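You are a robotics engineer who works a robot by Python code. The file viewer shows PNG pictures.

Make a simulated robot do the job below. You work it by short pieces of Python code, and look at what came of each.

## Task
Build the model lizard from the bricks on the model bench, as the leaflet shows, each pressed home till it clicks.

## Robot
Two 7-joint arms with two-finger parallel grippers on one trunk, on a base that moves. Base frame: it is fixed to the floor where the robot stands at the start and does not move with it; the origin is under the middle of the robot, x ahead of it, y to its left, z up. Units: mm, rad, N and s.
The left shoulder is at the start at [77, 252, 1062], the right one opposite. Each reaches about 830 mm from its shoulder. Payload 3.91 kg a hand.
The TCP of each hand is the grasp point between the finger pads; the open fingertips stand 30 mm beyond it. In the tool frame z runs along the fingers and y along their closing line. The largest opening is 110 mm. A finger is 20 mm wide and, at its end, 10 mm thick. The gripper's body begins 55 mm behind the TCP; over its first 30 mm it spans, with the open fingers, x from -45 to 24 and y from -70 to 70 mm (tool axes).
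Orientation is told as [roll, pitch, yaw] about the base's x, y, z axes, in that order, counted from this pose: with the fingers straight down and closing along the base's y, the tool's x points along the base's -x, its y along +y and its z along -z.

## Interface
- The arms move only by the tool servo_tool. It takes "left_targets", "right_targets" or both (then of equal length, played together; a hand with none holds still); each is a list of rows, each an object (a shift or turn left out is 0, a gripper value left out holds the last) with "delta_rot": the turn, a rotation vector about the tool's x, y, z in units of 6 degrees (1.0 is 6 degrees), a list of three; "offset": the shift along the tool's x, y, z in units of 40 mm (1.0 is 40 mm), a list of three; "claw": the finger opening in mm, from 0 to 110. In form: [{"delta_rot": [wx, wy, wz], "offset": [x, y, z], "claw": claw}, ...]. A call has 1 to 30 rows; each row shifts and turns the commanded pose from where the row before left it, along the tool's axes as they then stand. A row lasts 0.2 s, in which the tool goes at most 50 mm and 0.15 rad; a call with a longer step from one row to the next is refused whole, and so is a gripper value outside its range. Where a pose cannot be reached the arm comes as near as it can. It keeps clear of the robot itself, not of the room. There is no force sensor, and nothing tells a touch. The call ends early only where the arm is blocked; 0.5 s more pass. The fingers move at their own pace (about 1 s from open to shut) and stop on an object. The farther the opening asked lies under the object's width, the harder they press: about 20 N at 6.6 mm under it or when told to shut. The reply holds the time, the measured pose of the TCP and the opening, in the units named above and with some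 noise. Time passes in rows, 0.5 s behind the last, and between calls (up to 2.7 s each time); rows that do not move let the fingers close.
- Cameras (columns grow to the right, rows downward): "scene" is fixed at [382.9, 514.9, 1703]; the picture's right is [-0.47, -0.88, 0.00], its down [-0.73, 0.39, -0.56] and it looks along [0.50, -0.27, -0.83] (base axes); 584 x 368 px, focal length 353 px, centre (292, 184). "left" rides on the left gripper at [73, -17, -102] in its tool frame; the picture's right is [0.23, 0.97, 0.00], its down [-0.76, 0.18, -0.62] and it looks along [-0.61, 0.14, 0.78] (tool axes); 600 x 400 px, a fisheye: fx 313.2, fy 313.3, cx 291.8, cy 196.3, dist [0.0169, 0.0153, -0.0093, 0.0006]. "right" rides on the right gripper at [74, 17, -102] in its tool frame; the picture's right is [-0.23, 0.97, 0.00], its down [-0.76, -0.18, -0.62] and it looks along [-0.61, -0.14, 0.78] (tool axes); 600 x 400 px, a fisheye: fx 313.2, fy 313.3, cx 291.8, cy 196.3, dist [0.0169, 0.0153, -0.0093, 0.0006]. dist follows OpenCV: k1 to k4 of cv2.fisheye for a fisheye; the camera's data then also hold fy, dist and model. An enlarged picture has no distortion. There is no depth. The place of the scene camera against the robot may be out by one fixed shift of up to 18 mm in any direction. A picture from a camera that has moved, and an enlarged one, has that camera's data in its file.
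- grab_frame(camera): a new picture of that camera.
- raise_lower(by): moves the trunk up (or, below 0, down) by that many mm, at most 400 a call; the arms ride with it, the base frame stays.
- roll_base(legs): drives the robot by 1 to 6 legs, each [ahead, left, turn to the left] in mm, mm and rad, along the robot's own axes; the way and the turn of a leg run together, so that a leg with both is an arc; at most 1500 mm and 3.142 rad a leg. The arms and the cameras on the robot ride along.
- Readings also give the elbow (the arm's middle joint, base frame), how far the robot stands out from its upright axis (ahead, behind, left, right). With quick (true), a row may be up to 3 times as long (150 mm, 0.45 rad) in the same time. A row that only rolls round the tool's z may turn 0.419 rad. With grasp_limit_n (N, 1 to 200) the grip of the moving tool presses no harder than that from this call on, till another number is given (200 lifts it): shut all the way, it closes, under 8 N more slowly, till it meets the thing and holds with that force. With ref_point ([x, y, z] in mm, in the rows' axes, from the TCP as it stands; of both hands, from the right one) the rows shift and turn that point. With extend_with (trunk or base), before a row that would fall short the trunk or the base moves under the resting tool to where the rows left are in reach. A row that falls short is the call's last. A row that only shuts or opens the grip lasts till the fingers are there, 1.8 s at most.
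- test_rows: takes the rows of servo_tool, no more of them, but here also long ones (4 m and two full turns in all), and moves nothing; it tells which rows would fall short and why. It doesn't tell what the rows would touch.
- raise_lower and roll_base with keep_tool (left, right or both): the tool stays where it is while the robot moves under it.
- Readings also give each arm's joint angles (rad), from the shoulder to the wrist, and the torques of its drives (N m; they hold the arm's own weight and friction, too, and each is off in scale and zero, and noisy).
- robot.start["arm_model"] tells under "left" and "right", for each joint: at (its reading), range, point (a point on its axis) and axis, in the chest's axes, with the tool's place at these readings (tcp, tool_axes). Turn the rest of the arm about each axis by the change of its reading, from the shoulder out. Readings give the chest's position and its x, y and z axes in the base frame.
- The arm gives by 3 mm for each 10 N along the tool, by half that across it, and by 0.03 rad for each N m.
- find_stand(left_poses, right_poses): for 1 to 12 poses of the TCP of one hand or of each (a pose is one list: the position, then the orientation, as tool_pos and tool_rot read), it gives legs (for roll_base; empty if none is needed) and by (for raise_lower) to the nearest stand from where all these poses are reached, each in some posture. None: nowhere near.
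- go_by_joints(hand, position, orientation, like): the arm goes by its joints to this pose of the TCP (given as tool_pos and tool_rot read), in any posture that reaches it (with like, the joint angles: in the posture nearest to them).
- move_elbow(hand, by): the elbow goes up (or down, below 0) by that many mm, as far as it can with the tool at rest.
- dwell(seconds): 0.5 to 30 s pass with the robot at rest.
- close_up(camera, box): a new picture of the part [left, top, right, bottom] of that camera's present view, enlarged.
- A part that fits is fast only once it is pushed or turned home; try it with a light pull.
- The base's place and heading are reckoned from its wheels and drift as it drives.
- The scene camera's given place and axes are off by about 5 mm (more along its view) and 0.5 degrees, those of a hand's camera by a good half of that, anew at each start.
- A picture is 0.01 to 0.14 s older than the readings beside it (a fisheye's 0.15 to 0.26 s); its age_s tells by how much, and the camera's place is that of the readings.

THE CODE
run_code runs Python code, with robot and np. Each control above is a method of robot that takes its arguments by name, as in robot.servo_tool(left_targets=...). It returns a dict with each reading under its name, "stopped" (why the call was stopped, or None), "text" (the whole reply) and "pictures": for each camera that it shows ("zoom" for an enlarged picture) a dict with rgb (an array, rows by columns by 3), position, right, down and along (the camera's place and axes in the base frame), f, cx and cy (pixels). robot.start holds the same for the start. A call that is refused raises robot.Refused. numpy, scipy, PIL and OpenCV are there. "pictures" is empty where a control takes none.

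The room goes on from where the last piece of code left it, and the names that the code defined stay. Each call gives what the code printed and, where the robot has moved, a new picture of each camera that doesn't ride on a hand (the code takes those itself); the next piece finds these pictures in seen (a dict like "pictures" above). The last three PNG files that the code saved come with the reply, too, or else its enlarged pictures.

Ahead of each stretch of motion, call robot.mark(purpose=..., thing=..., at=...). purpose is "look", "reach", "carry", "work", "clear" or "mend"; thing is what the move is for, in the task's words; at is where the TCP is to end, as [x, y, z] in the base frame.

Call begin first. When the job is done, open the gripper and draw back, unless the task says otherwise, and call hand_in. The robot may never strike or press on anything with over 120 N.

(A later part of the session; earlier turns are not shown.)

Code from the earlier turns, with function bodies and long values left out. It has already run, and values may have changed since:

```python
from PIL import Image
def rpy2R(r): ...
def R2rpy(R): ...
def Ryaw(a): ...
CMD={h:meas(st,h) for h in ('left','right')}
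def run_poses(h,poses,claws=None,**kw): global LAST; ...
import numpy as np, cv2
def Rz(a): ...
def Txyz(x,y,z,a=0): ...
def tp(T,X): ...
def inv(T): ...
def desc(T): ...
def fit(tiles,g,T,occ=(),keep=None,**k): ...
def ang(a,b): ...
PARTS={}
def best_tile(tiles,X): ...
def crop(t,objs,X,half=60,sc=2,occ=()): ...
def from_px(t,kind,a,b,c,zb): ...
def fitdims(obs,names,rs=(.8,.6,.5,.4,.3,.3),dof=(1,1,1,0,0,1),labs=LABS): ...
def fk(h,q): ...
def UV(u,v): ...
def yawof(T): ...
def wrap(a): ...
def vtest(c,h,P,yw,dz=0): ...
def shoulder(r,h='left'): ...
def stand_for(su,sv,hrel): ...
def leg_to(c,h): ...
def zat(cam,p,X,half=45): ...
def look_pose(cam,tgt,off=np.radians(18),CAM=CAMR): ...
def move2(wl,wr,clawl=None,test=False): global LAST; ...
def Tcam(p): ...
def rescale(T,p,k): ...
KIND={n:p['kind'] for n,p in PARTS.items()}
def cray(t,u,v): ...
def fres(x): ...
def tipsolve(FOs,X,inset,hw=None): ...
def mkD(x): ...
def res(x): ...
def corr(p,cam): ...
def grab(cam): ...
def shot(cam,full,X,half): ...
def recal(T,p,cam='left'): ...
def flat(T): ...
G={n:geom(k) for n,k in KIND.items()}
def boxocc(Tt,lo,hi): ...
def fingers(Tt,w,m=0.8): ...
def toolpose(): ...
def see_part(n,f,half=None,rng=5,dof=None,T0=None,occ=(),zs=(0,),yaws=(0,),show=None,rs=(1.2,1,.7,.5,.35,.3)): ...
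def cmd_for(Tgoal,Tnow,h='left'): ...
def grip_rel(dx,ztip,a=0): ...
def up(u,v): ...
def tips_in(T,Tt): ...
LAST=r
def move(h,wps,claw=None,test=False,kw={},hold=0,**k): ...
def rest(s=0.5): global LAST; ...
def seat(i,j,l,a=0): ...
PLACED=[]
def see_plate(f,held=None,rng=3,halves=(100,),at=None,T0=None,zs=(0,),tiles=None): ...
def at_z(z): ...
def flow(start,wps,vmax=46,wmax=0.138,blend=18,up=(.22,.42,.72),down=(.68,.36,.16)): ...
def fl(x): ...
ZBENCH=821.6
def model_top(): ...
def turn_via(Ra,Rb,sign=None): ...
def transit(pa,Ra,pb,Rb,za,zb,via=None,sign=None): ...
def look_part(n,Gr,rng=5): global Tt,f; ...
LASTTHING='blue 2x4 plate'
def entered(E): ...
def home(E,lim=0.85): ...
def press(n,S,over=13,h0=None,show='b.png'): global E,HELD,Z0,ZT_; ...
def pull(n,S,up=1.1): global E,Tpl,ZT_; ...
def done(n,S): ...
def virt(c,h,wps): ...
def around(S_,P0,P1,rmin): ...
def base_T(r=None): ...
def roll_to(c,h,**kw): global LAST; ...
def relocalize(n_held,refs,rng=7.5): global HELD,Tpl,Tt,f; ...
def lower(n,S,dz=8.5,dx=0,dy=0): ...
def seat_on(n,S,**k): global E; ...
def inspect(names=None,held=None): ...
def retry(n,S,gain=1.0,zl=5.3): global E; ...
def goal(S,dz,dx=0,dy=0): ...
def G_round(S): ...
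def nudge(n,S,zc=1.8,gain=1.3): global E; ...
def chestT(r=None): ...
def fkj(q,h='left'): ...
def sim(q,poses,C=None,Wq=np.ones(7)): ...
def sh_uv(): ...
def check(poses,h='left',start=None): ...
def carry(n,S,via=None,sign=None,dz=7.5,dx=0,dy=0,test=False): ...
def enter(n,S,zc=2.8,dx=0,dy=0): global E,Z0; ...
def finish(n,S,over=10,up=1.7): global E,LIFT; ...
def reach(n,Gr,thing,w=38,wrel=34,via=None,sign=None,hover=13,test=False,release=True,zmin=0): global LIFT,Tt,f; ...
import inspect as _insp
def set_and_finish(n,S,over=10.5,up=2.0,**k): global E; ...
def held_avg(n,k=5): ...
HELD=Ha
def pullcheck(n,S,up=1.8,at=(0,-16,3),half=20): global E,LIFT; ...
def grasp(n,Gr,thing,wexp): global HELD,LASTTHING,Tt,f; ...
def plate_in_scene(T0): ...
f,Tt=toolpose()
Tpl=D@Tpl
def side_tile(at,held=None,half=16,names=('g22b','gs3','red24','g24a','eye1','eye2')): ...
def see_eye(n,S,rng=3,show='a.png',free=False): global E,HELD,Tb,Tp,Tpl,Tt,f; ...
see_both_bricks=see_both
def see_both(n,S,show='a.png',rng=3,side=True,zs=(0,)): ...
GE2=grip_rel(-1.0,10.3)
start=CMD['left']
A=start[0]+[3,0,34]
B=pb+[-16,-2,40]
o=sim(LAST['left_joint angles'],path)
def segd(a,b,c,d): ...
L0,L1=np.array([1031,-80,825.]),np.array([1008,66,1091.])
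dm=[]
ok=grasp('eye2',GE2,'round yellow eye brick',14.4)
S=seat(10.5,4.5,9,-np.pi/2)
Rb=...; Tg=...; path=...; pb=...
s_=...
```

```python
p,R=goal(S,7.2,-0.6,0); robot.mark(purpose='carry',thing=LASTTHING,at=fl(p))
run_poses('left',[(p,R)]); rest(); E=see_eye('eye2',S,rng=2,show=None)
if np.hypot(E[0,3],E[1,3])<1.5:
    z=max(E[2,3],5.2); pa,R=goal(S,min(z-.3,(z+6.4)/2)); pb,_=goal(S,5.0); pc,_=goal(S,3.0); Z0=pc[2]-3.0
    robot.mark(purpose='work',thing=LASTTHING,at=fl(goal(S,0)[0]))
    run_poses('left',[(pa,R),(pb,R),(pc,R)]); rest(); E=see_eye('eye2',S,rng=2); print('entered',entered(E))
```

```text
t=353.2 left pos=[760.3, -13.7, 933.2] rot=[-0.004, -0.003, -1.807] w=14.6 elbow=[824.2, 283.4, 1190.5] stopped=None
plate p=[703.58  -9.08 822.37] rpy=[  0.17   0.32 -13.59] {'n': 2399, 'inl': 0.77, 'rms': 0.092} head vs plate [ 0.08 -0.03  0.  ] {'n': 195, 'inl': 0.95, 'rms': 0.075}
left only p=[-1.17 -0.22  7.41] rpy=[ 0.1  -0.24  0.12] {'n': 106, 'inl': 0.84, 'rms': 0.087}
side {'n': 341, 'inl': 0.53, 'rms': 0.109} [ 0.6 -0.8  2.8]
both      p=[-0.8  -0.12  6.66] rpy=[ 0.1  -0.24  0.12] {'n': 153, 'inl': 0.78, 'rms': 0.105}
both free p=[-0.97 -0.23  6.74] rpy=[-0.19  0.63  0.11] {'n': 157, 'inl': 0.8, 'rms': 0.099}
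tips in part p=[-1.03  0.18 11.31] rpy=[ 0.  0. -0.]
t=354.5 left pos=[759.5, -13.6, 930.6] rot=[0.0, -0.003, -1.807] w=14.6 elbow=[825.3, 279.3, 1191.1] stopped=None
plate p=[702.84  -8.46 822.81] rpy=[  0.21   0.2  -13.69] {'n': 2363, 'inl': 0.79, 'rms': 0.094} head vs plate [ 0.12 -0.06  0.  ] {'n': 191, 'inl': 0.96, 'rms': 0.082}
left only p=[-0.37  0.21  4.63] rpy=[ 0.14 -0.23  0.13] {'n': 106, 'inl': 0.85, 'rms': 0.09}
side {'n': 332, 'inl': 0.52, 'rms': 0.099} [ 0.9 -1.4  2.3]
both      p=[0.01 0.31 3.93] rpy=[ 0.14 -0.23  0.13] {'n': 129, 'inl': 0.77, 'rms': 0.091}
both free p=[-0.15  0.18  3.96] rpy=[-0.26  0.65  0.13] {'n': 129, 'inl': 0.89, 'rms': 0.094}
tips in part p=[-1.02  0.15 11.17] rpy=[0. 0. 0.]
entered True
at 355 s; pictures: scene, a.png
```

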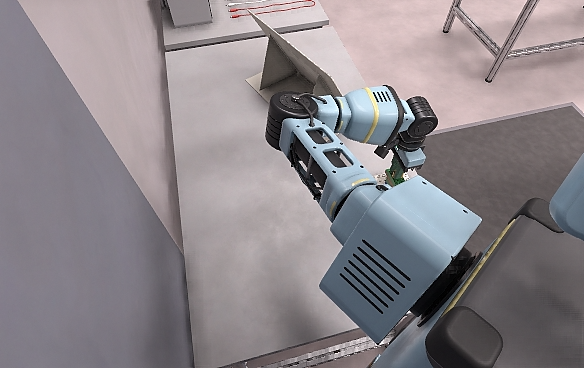

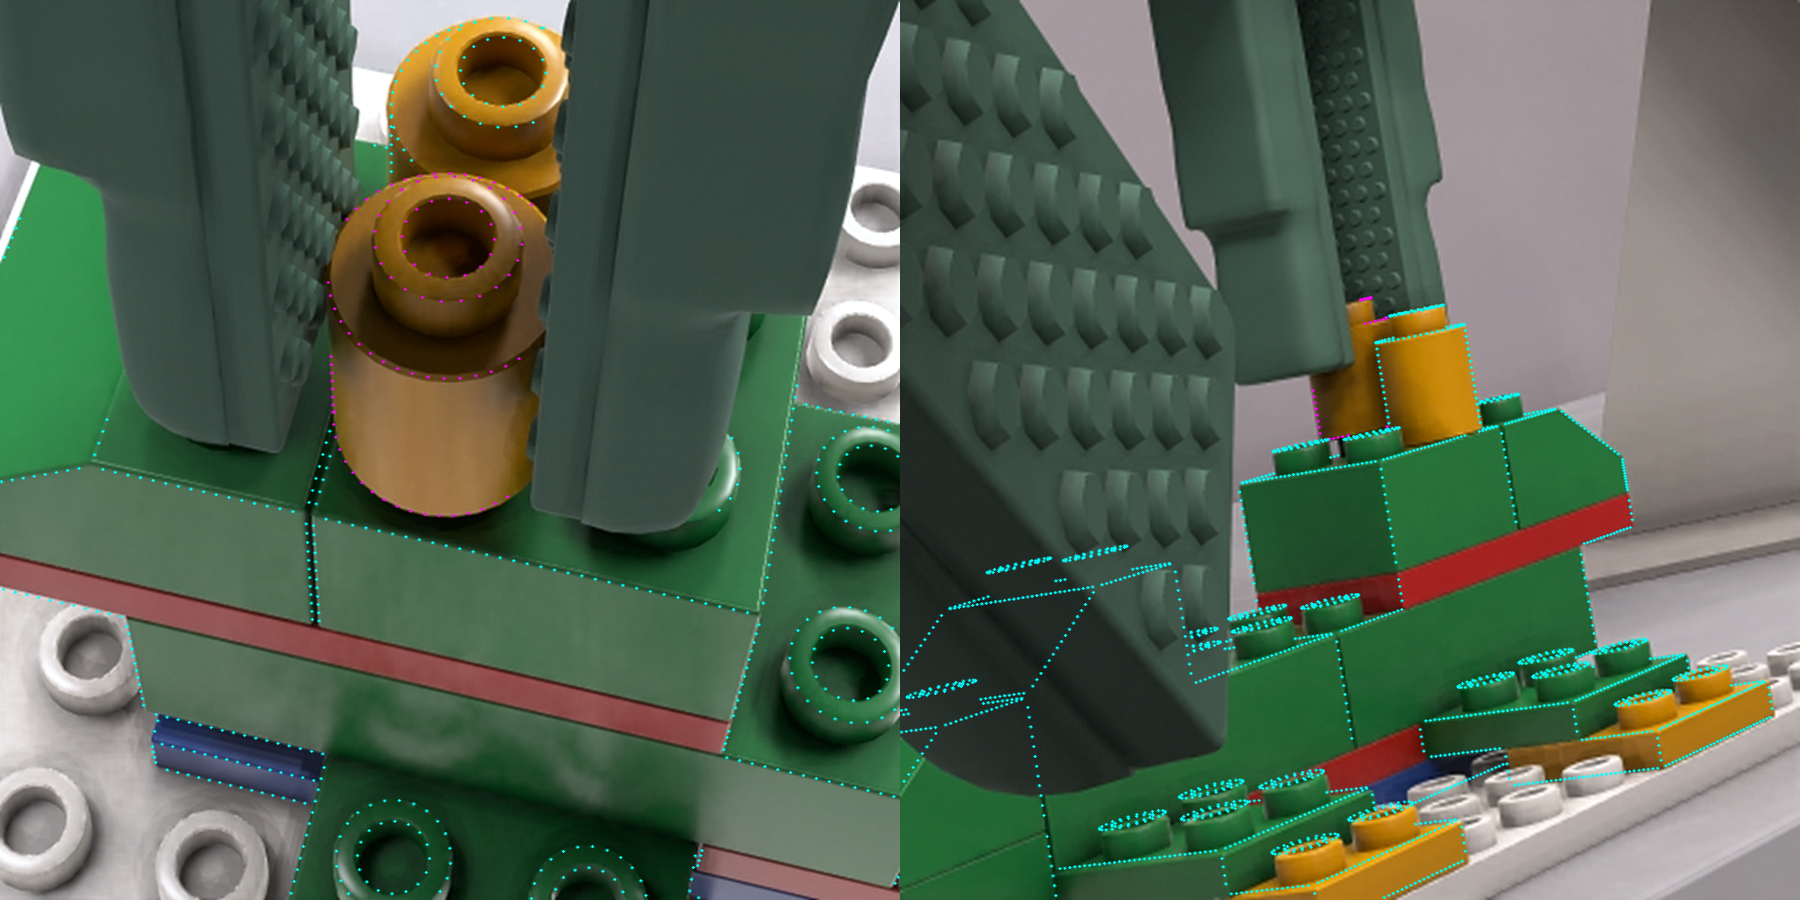

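```python
def see_both(n,S,show='a.png',rng=3,side=True,zs=(0,)):
    if KIND[n][0]=='round': return see_eye(n,S,rng=max(rng,2),show=show)
    return see_both_bricks(n,S,show=show,rng=rng,side=side,zs=zs)
E=press('eye2',S,over=3.8); print(home(E), Z0, CMD['left'][0], LAST['left_tool_pos'])
```

```text
t=356.0 left pos=[759.9, -14.4, 926.5] rot=[0.0, -0.003, -1.807] w=14.6 elbow=[824.0, 280.5, 1189.3] stopped=None
plate p=[704.44  -9.38 823.6 ] rpy=[  0.24   0.17 -13.7 ] {'n': 2330, 'inl': 0.77, 'rms': 0.092} head vs plate [ 0.12 -0.07  0.  ] {'n': 182, 'inl': 0.94, 'rms': 0.091}
left only p=[-0.23  0.22  0.95] rpy=[ 0.2  -0.27  0.16] {'n': 106, 'inl': 0.83, 'rms': 0.08}
side {'n': 333, 'inl': 0.49, 'rms': 0.096} [ 0.1 -0.1  1.4]
both      p=[0.04 0.29 0.45] rpy=[ 0.2  -0.27  0.16] {'n': 118, 'inl': 0.77, 'rms': 0.085}
both free p=[-0.1   0.17  0.52] rpy=[-0.15  0.3   0.16] {'n': 118, 'inl': 0.92, 'rms': 0.103}
tips in part p=[-1.03  0.15 11.16] rpy=[0. 0. 0.]
torques [9.3, 6.88, 6.79, -0.61, -0.06, 0.46, 0.13]
True 926.3077324025825 [759.3778113  -15.33402957 922.51449315] [759.9, -14.4, 926.5]
at 357 s; pictures: scene, b.png
```

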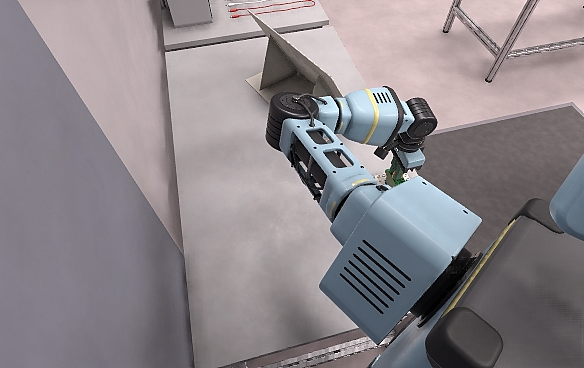

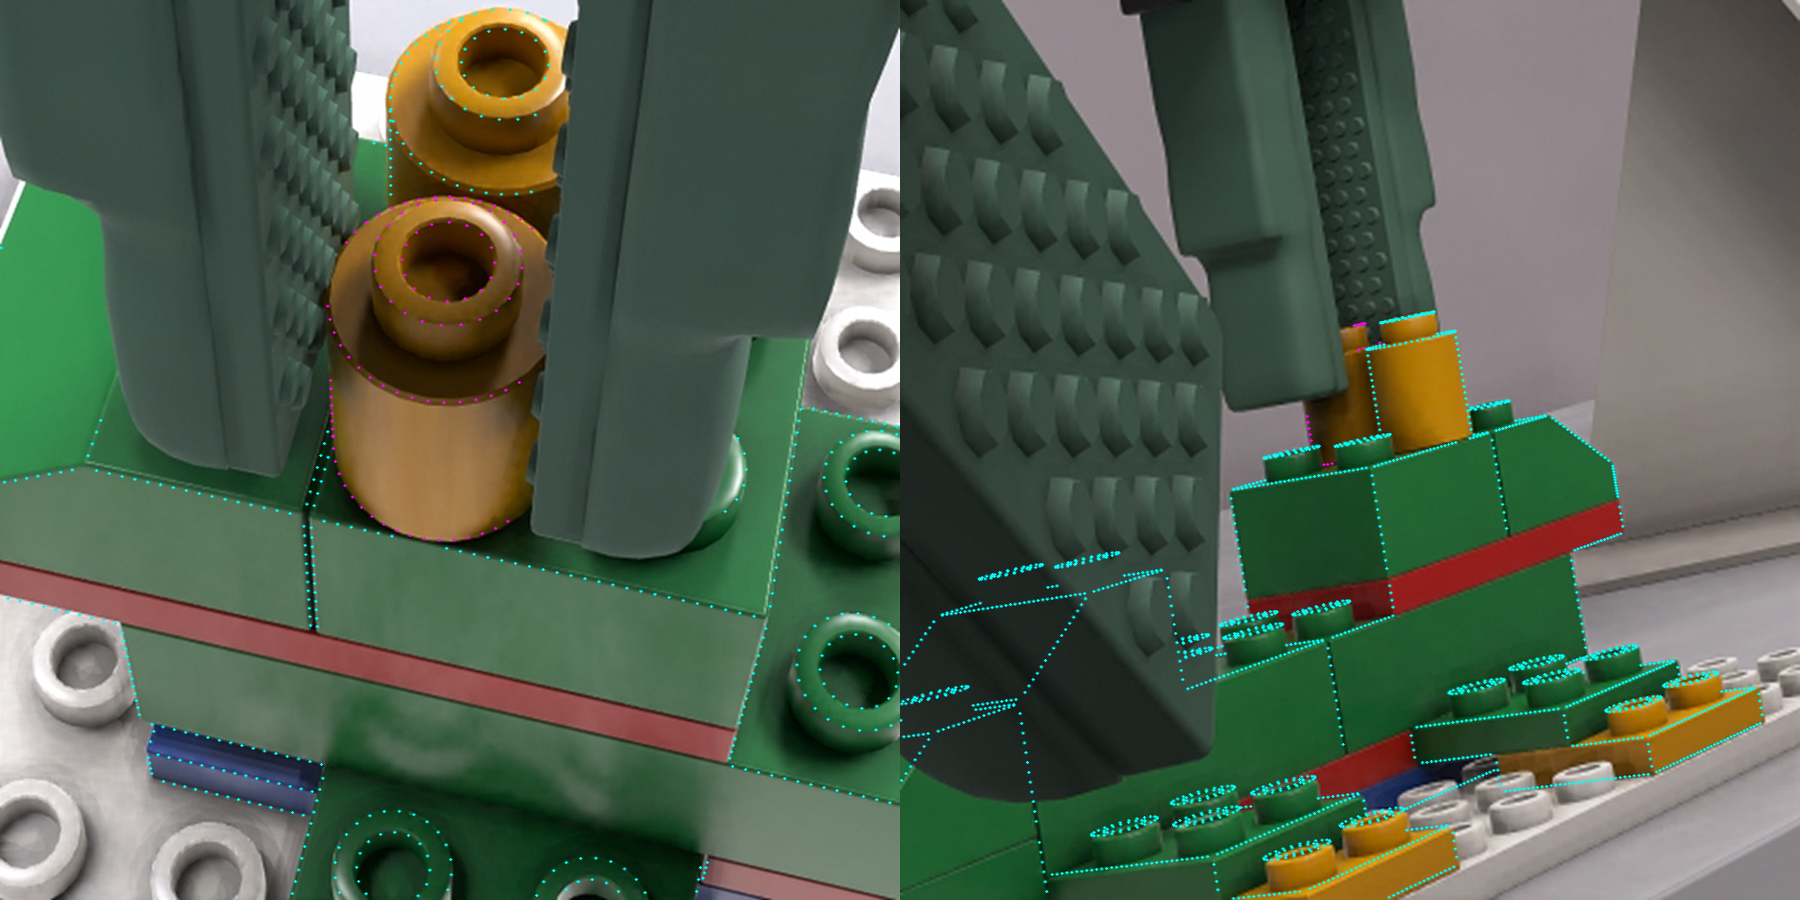

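```python
pullcheck('eye2',S,up=1.5,at=(20,10,-25),half=22); print(LAST['left_tool_pos'],CMD['left'][0])
```

```text
t=357.8 left pos=[760.3, -14.4, 928.0] rot=[-0.002, -0.001, -1.807] w=14.6 elbow=[825.4, 278.3, 1188.5] stopped=None
plate p=[703.32  -9.29 823.59] rpy=[  0.17  -0.32 -13.68] {'n': 2344, 'inl': 0.79, 'rms': 0.094} head vs plate [ 0.07 -0.03 -0.  ] {'n': 182, 'inl': 0.96, 'rms': 0.085}
left only p=[-0.18  0.24  0.92] rpy=[-0.42 -0.25  0.12] {'n': 98, 'inl': 0.83, 'rms': 0.077}
side {'n': 330, 'inl': 0.58, 'rms': 0.094} [ 0.7 -0.9  2.7]
both      p=[0.16 0.32 0.36] rpy=[-0.42 -0.25  0.12] {'n': 97, 'inl': 0.75, 'rms': 0.086}
both free p=[-0.07  0.22  0.41] rpy=[-0.64  0.68  0.11] {'n': 112, 'inl': 0.88, 'rms': 0.088}
tips in part p=[-1.14  0.1  11.34] rpy=[0. 0. 0.]
lift 0.8 True
[760.4, -14.5, 928.2] [759.3778113  -15.33402957 927.5077324 ]
at 358 s; pictures: scene, a.png, b.png
```

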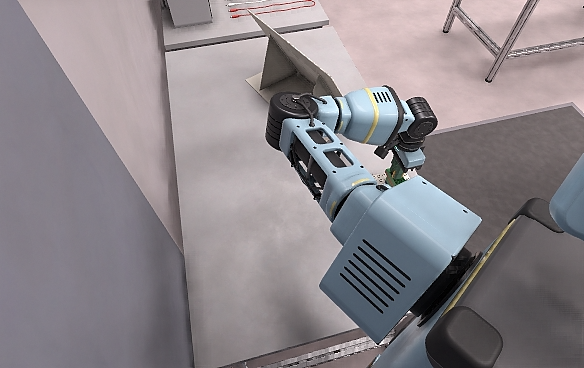

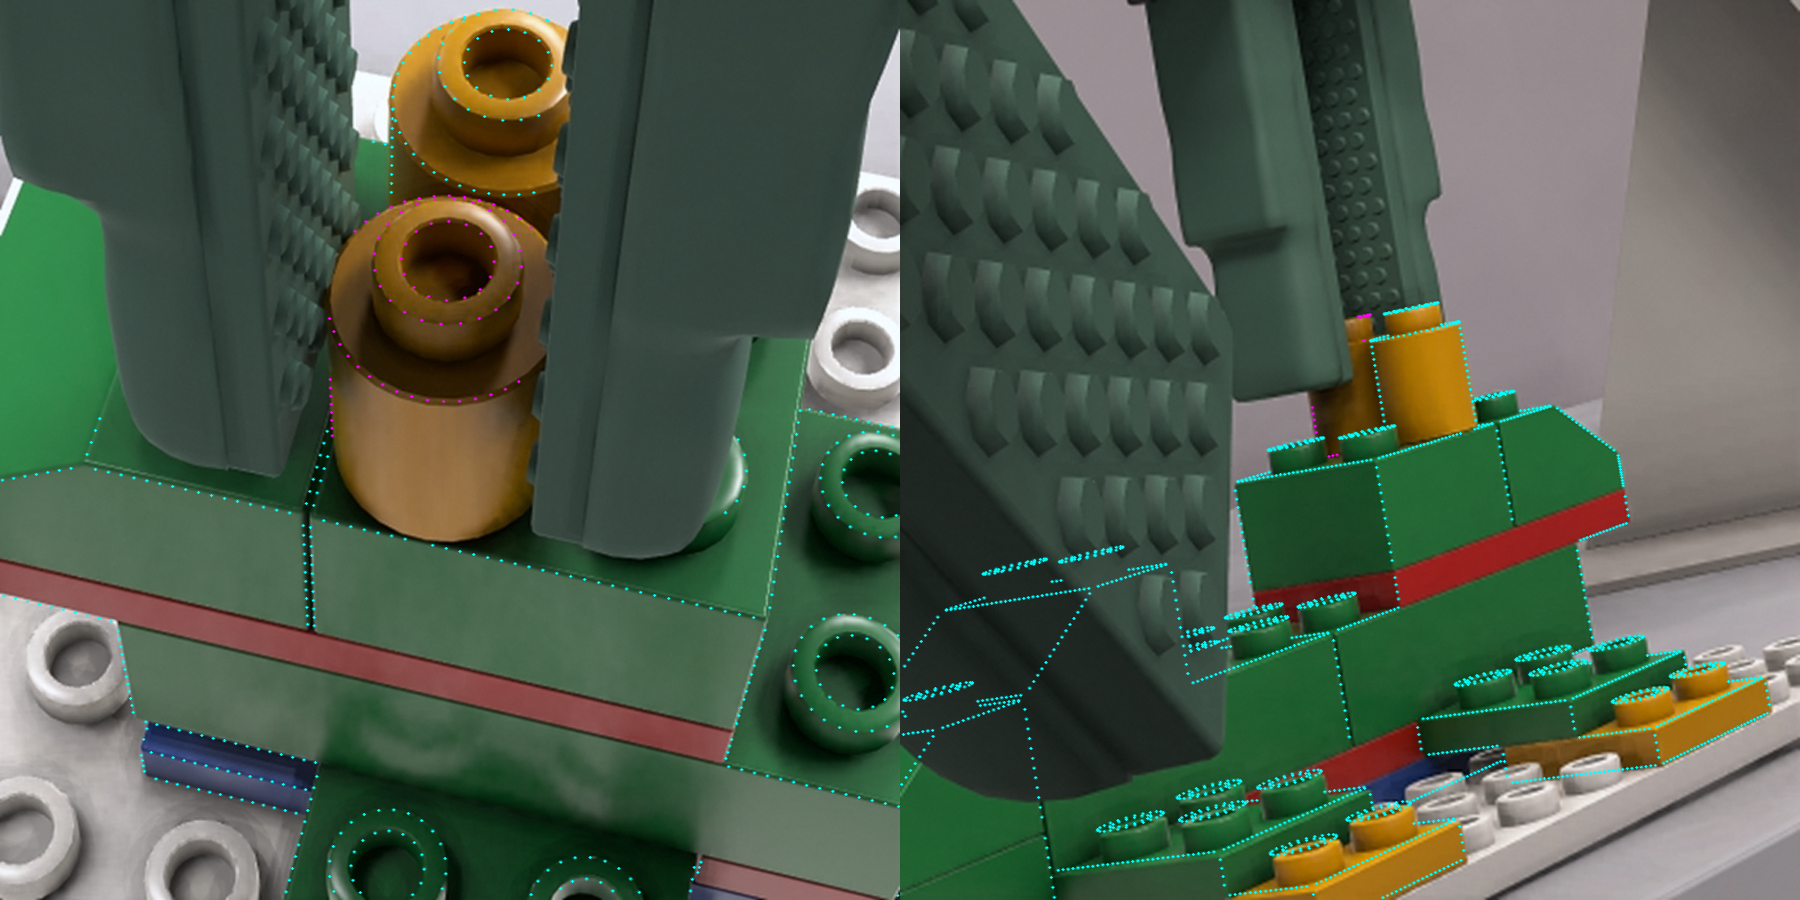

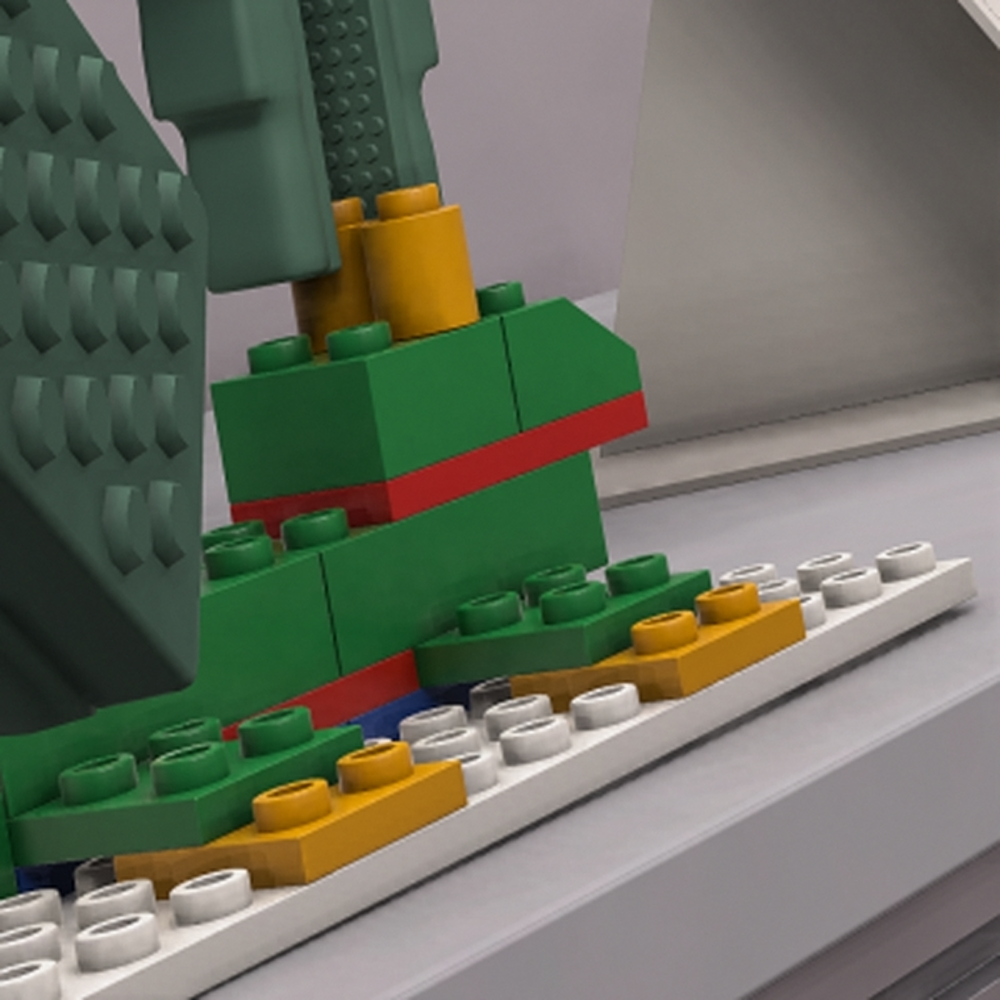

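```python
done('eye2',S)
start=at_z(CMD['left'][0][2]-1.1); jd=Tpl[:3,1]
Rf=Rz(yawof(Tpl)-np.pi/2)@rpy2R([0,-np.radians(22),0])
pf=np.r_[(Tpl[:3,3]+118*jd+8*Tpl[:3,0])[:2],950.]
path=flow(start,[(start[0]+4*jd+[0,0,42],start[1]),(pf,Rf)]); check(path)
print(np.array([p for p,_ in path]).round())
robot.mark(purpose='clear',thing=LASTTHING,at=fl(pf))
run_poses('left',[start]*2,[None,28])
run_poses('left',path,[None]*2+[110]*(len(path)-2)); rest(1.0)
f,Tt=toolpose(); Tpl[2,3]=ZBENCH+0.8
Tb,q,ts=see_plate(f,None,rng=4,halves=(135,),at=tp(Tpl,[0,0,25]),zs=(-1.5,0,1.5)); print(desc(Tb),q)
Image.fromarray(np.asarray(ts[0]['rgb'])[::-1,::-1]).resize((1400,1400),Image.BICUBIC).save('a.png')
inspect()
```

```text
elbow v max 556.0 q end [ 1.1   1.9  -1.49  2.34  1.3  -0.64  0.02]
[[760. -14. 937.]
 [760. -12. 956.]
 [756.  11. 965.]
 [748.  53. 958.]
 [743.  82. 953.]
 [740.  97. 951.]
 [739. 103. 950.]]
t=359.7 left pos=[760.8, -14.5, 926.9] rot=[-0.002, -0.003, -1.807] w=28.7 elbow=[820.4, 279.4, 1186.6] stopped=None
t=361.6 left pos=[738.5, 105.5, 951.2] rot=[0.004, -0.389, -1.808] w=109.8 elbow=[792.5, 433.1, 1293.2] stopped=None
p=[701.14  -8.57 821.16] rpy=[  0.09   0.06 -13.68] {'n': 4100, 'inl': 0.62, 'rms': 0.101}
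   y4 p=[-0.05 -0.23  0.18] rpy=[-0.16  0.21 -0.15] {'n': 152, 'inl': 0.99, 'rms': 0.064} 778
   y2 p=[ 0.18 -0.7  -0.16] rpy=[-0.67  0.14  0.08] {'n': 154, 'inl': 0.95, 'rms': 0.054} 959
   gp4 p=[0.03 0.03 0.17] rpy=[-0.08  0.34 -0.17] {'n': 264, 'inl': 0.91, 'rms': 0.08} 792
   gp2 p=[ 0.17 -0.03  0.44] rpy=[-0.03 -0.27  0.16] {'n': 264, 'inl': 0.97, 'rms': 0.073} 989
   g24a p=[ 0.23 -0.79 -0.16] rpy=[-0.3   0.1   0.18] {'n': 159, 'inl': 0.87, 'rms': 0.088} 870
   g24b p=[-0.04 -0.97 -0.23] rpy=[-0.08  0.14  0.  ] {'n': 262, 'inl': 0.8, 'rms': 0.089} 708
   gs2 p=[0.05 0.2  0.4 ] rpy=[ 0.25 -0.76 -0.11] {'n': 201, 'inl': 0.9, 'rms': 0.07} 325
   os p=[-0.17 -1.44 -0.58] rpy=[-0.11 -0.11 -0.34] {'n': 265, 'inl': 0.89, 'rms': 0.075} 215
   gs3 p=[-0.33  1.12 -0.12] rpy=[ 0.02  0.18 -0.38] {'n': 213, 'inl': 0.85, 'rms': 0.049} 268
   g22b p=[ 0.16 -1.36 -0.37] rpy=[-0.13  0.41 -0.07] {'n': 170, 'inl': 0.92, 'rms': 0.063} 250
   eye2 p=[-6.45 -1.6   3.15] rpy=[-0.78  0.06 -0.12] {'n': 110, 'inl': 0.98, 'rms': 0.062} 71
at 363 s; pictures: scene, a.png
```

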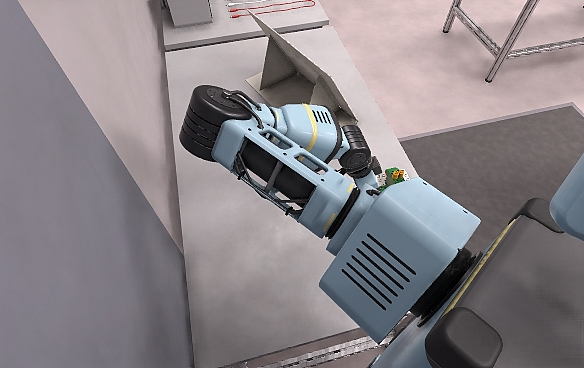

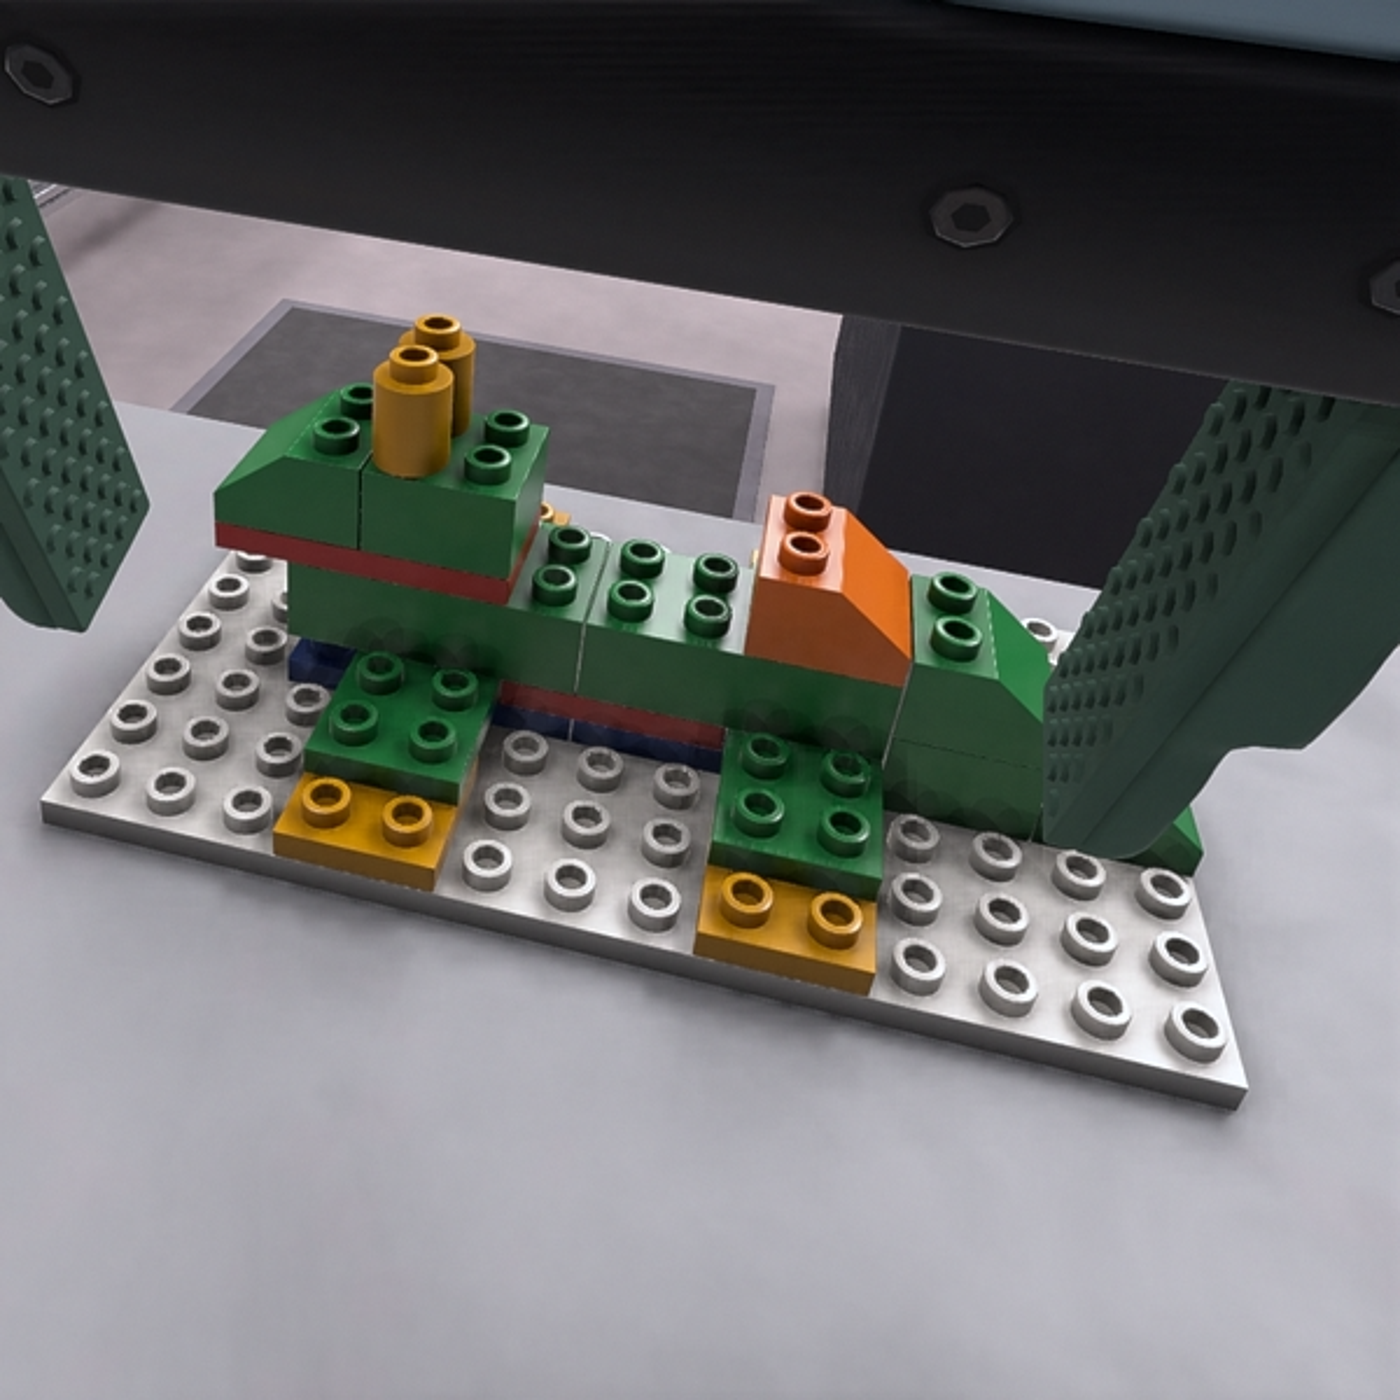

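```python
fr=grab('right')
def big(cam,full,X,half): return cv2.resize(np.asarray(shot(cam,full,X,half)['rgb'])[::-1,::-1],(900,900),interpolation=cv2.INTER_CUBIC)
Image.fromarray(np.hstack([big('left',f,tp(Tb@seat(10.5,4.5,9),[0,0,0]),40),big('right',fr,tp(Tb@seat(10.8,4,9),[0,0,0]),17)])).save('a.png')
Image.fromarray(np.hstack([big('left',f,tp(Tb@seat(4.5,5,3),[0,0,0]),50),big('right',fr,tp(Tb@seat(4.5,3,2),[0,0,0]),45)])).save('b.png')
Image.fromarray(np.hstack([big('left',f,tp(Tb@seat(9,5.5,1),[0,0,0]),50),big('right',fr,tp(Tb@seat(8.5,2,1),[0,0,0]),24)])).save('c.png')
t1=shot('left',f,tp(Tb@seat(10.5,4,9),[0,0,5]),40); t2,oc2,q3,d=side_tile(tp(Tb@seat(10.5,4,9),[0,0,4]))
oc=fingers(Tt,110.); items=[(G[m],Sm,None) for m,Sm in PLACED if m in ('g22b','gs3')]
for n in ('eye1','eye2'):
    Sn=dict(PLACED)[n]; occ=oc+[(G[m],Tb@Sm) for m,Sm in PLACED if m in ('g22b','gs3','eye1','eye2') and m!=n]
    T,q=fit([t1,t2],G[n],Tb@Sn,occ,dof=(1,1,1,1,1,0),rs=(1,.7,.5,.35,.3)); print(n,desc(inv(Tb@Sn)@T),q)
print(LAST['left_tool_pos'],LAST['left_gripper_width'],LAST['right_gripper_width'])
```

```text
eye1 p=[ 0.2  -0.11  0.01] rpy=[-0.42  0.08  0.  ] {'n': 192, 'inl': 0.6, 'rms': 0.103}
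eye2 p=[ 0.77  0.13 -0.05] rpy=[-1.01 -1.15  0.02] {'n': 191, 'inl': 0.7, 'rms': 0.095}
[738.7, 105.5, 951.1] 109.8 110.1
at 363 s; pictures: a.png, b.png, c.png
```

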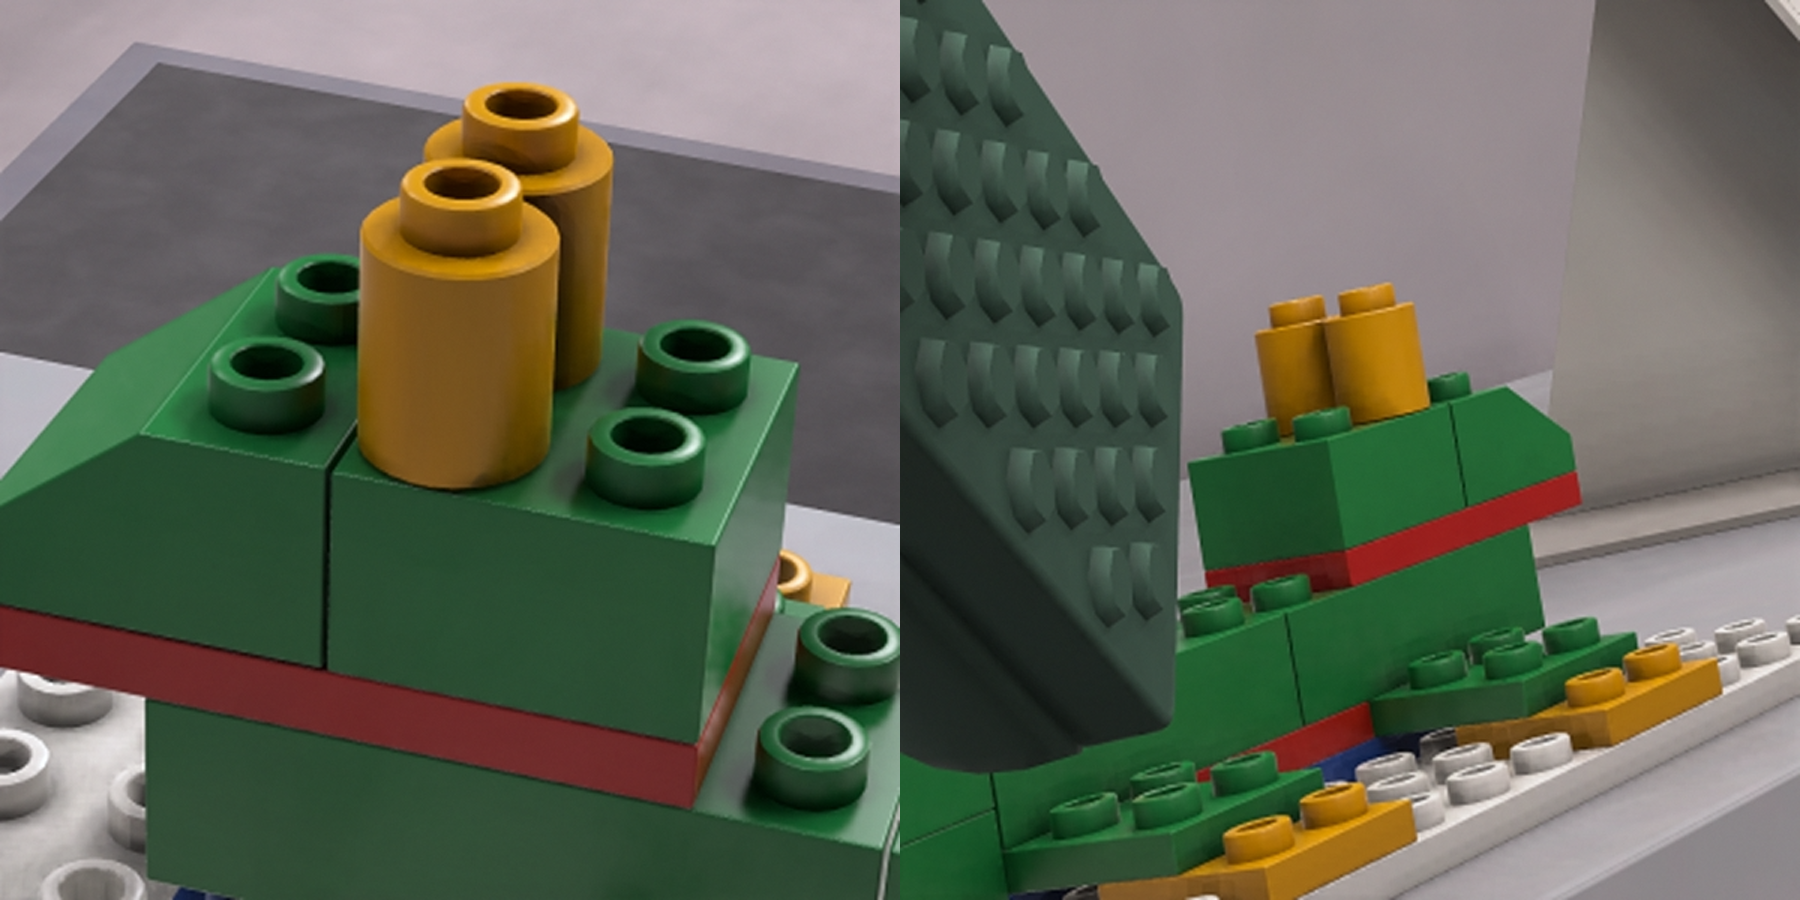

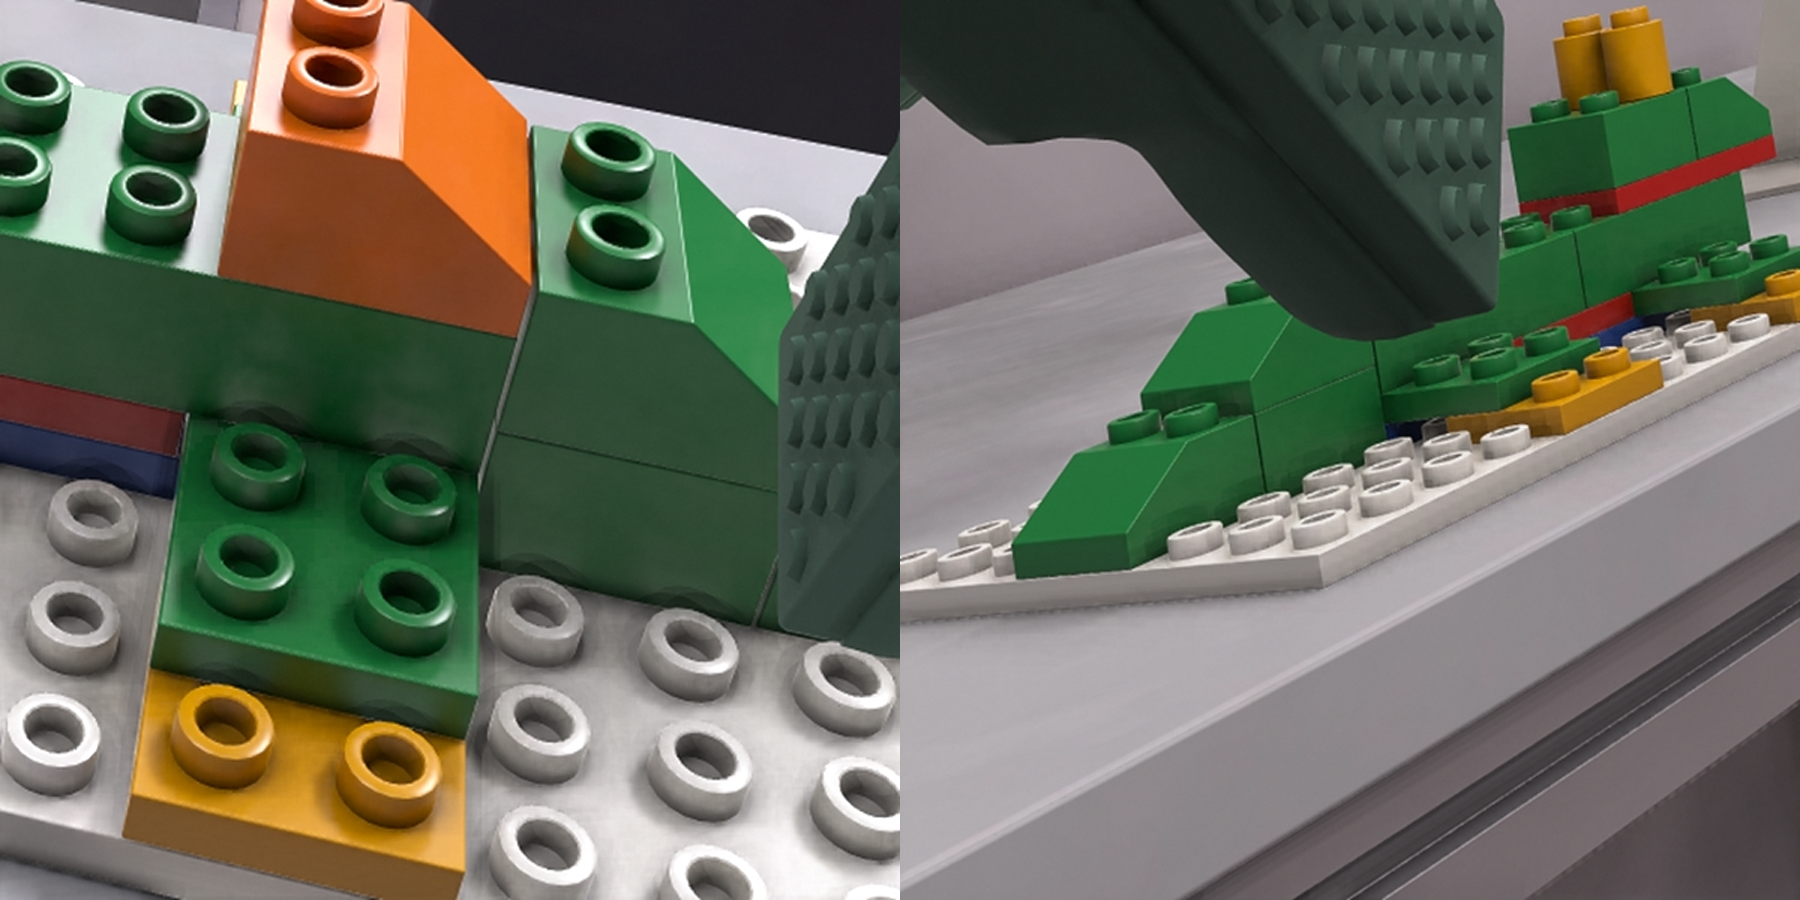

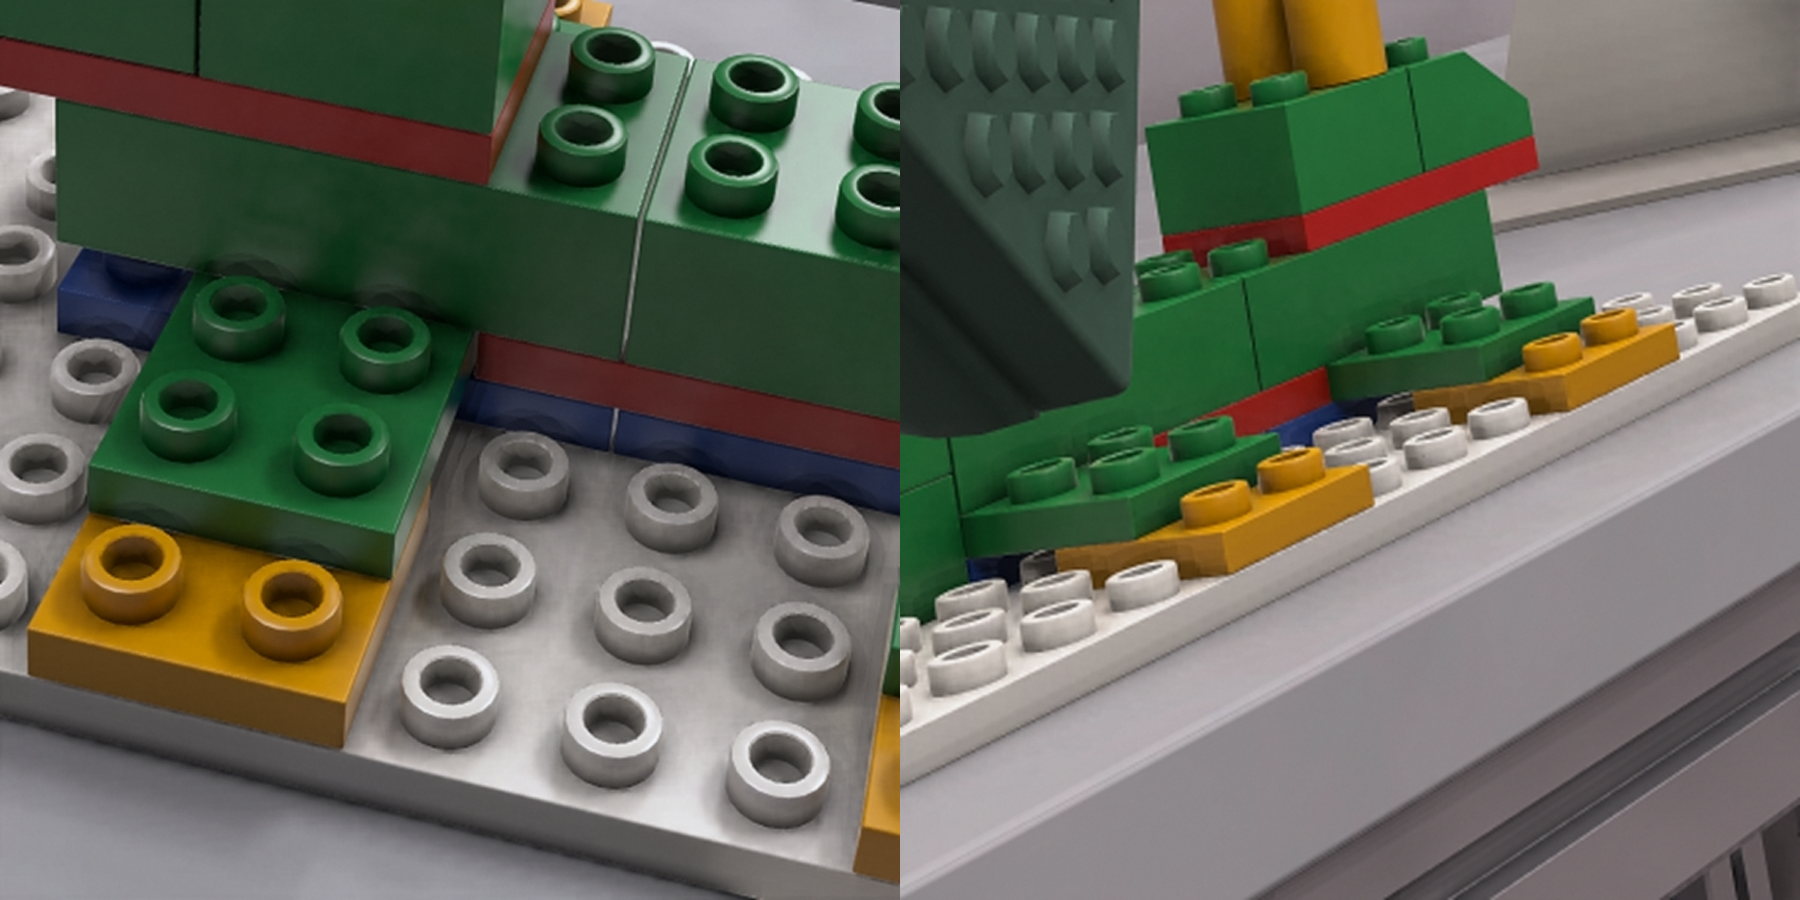

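Request:
hand_in()

```text
Handed in.
```

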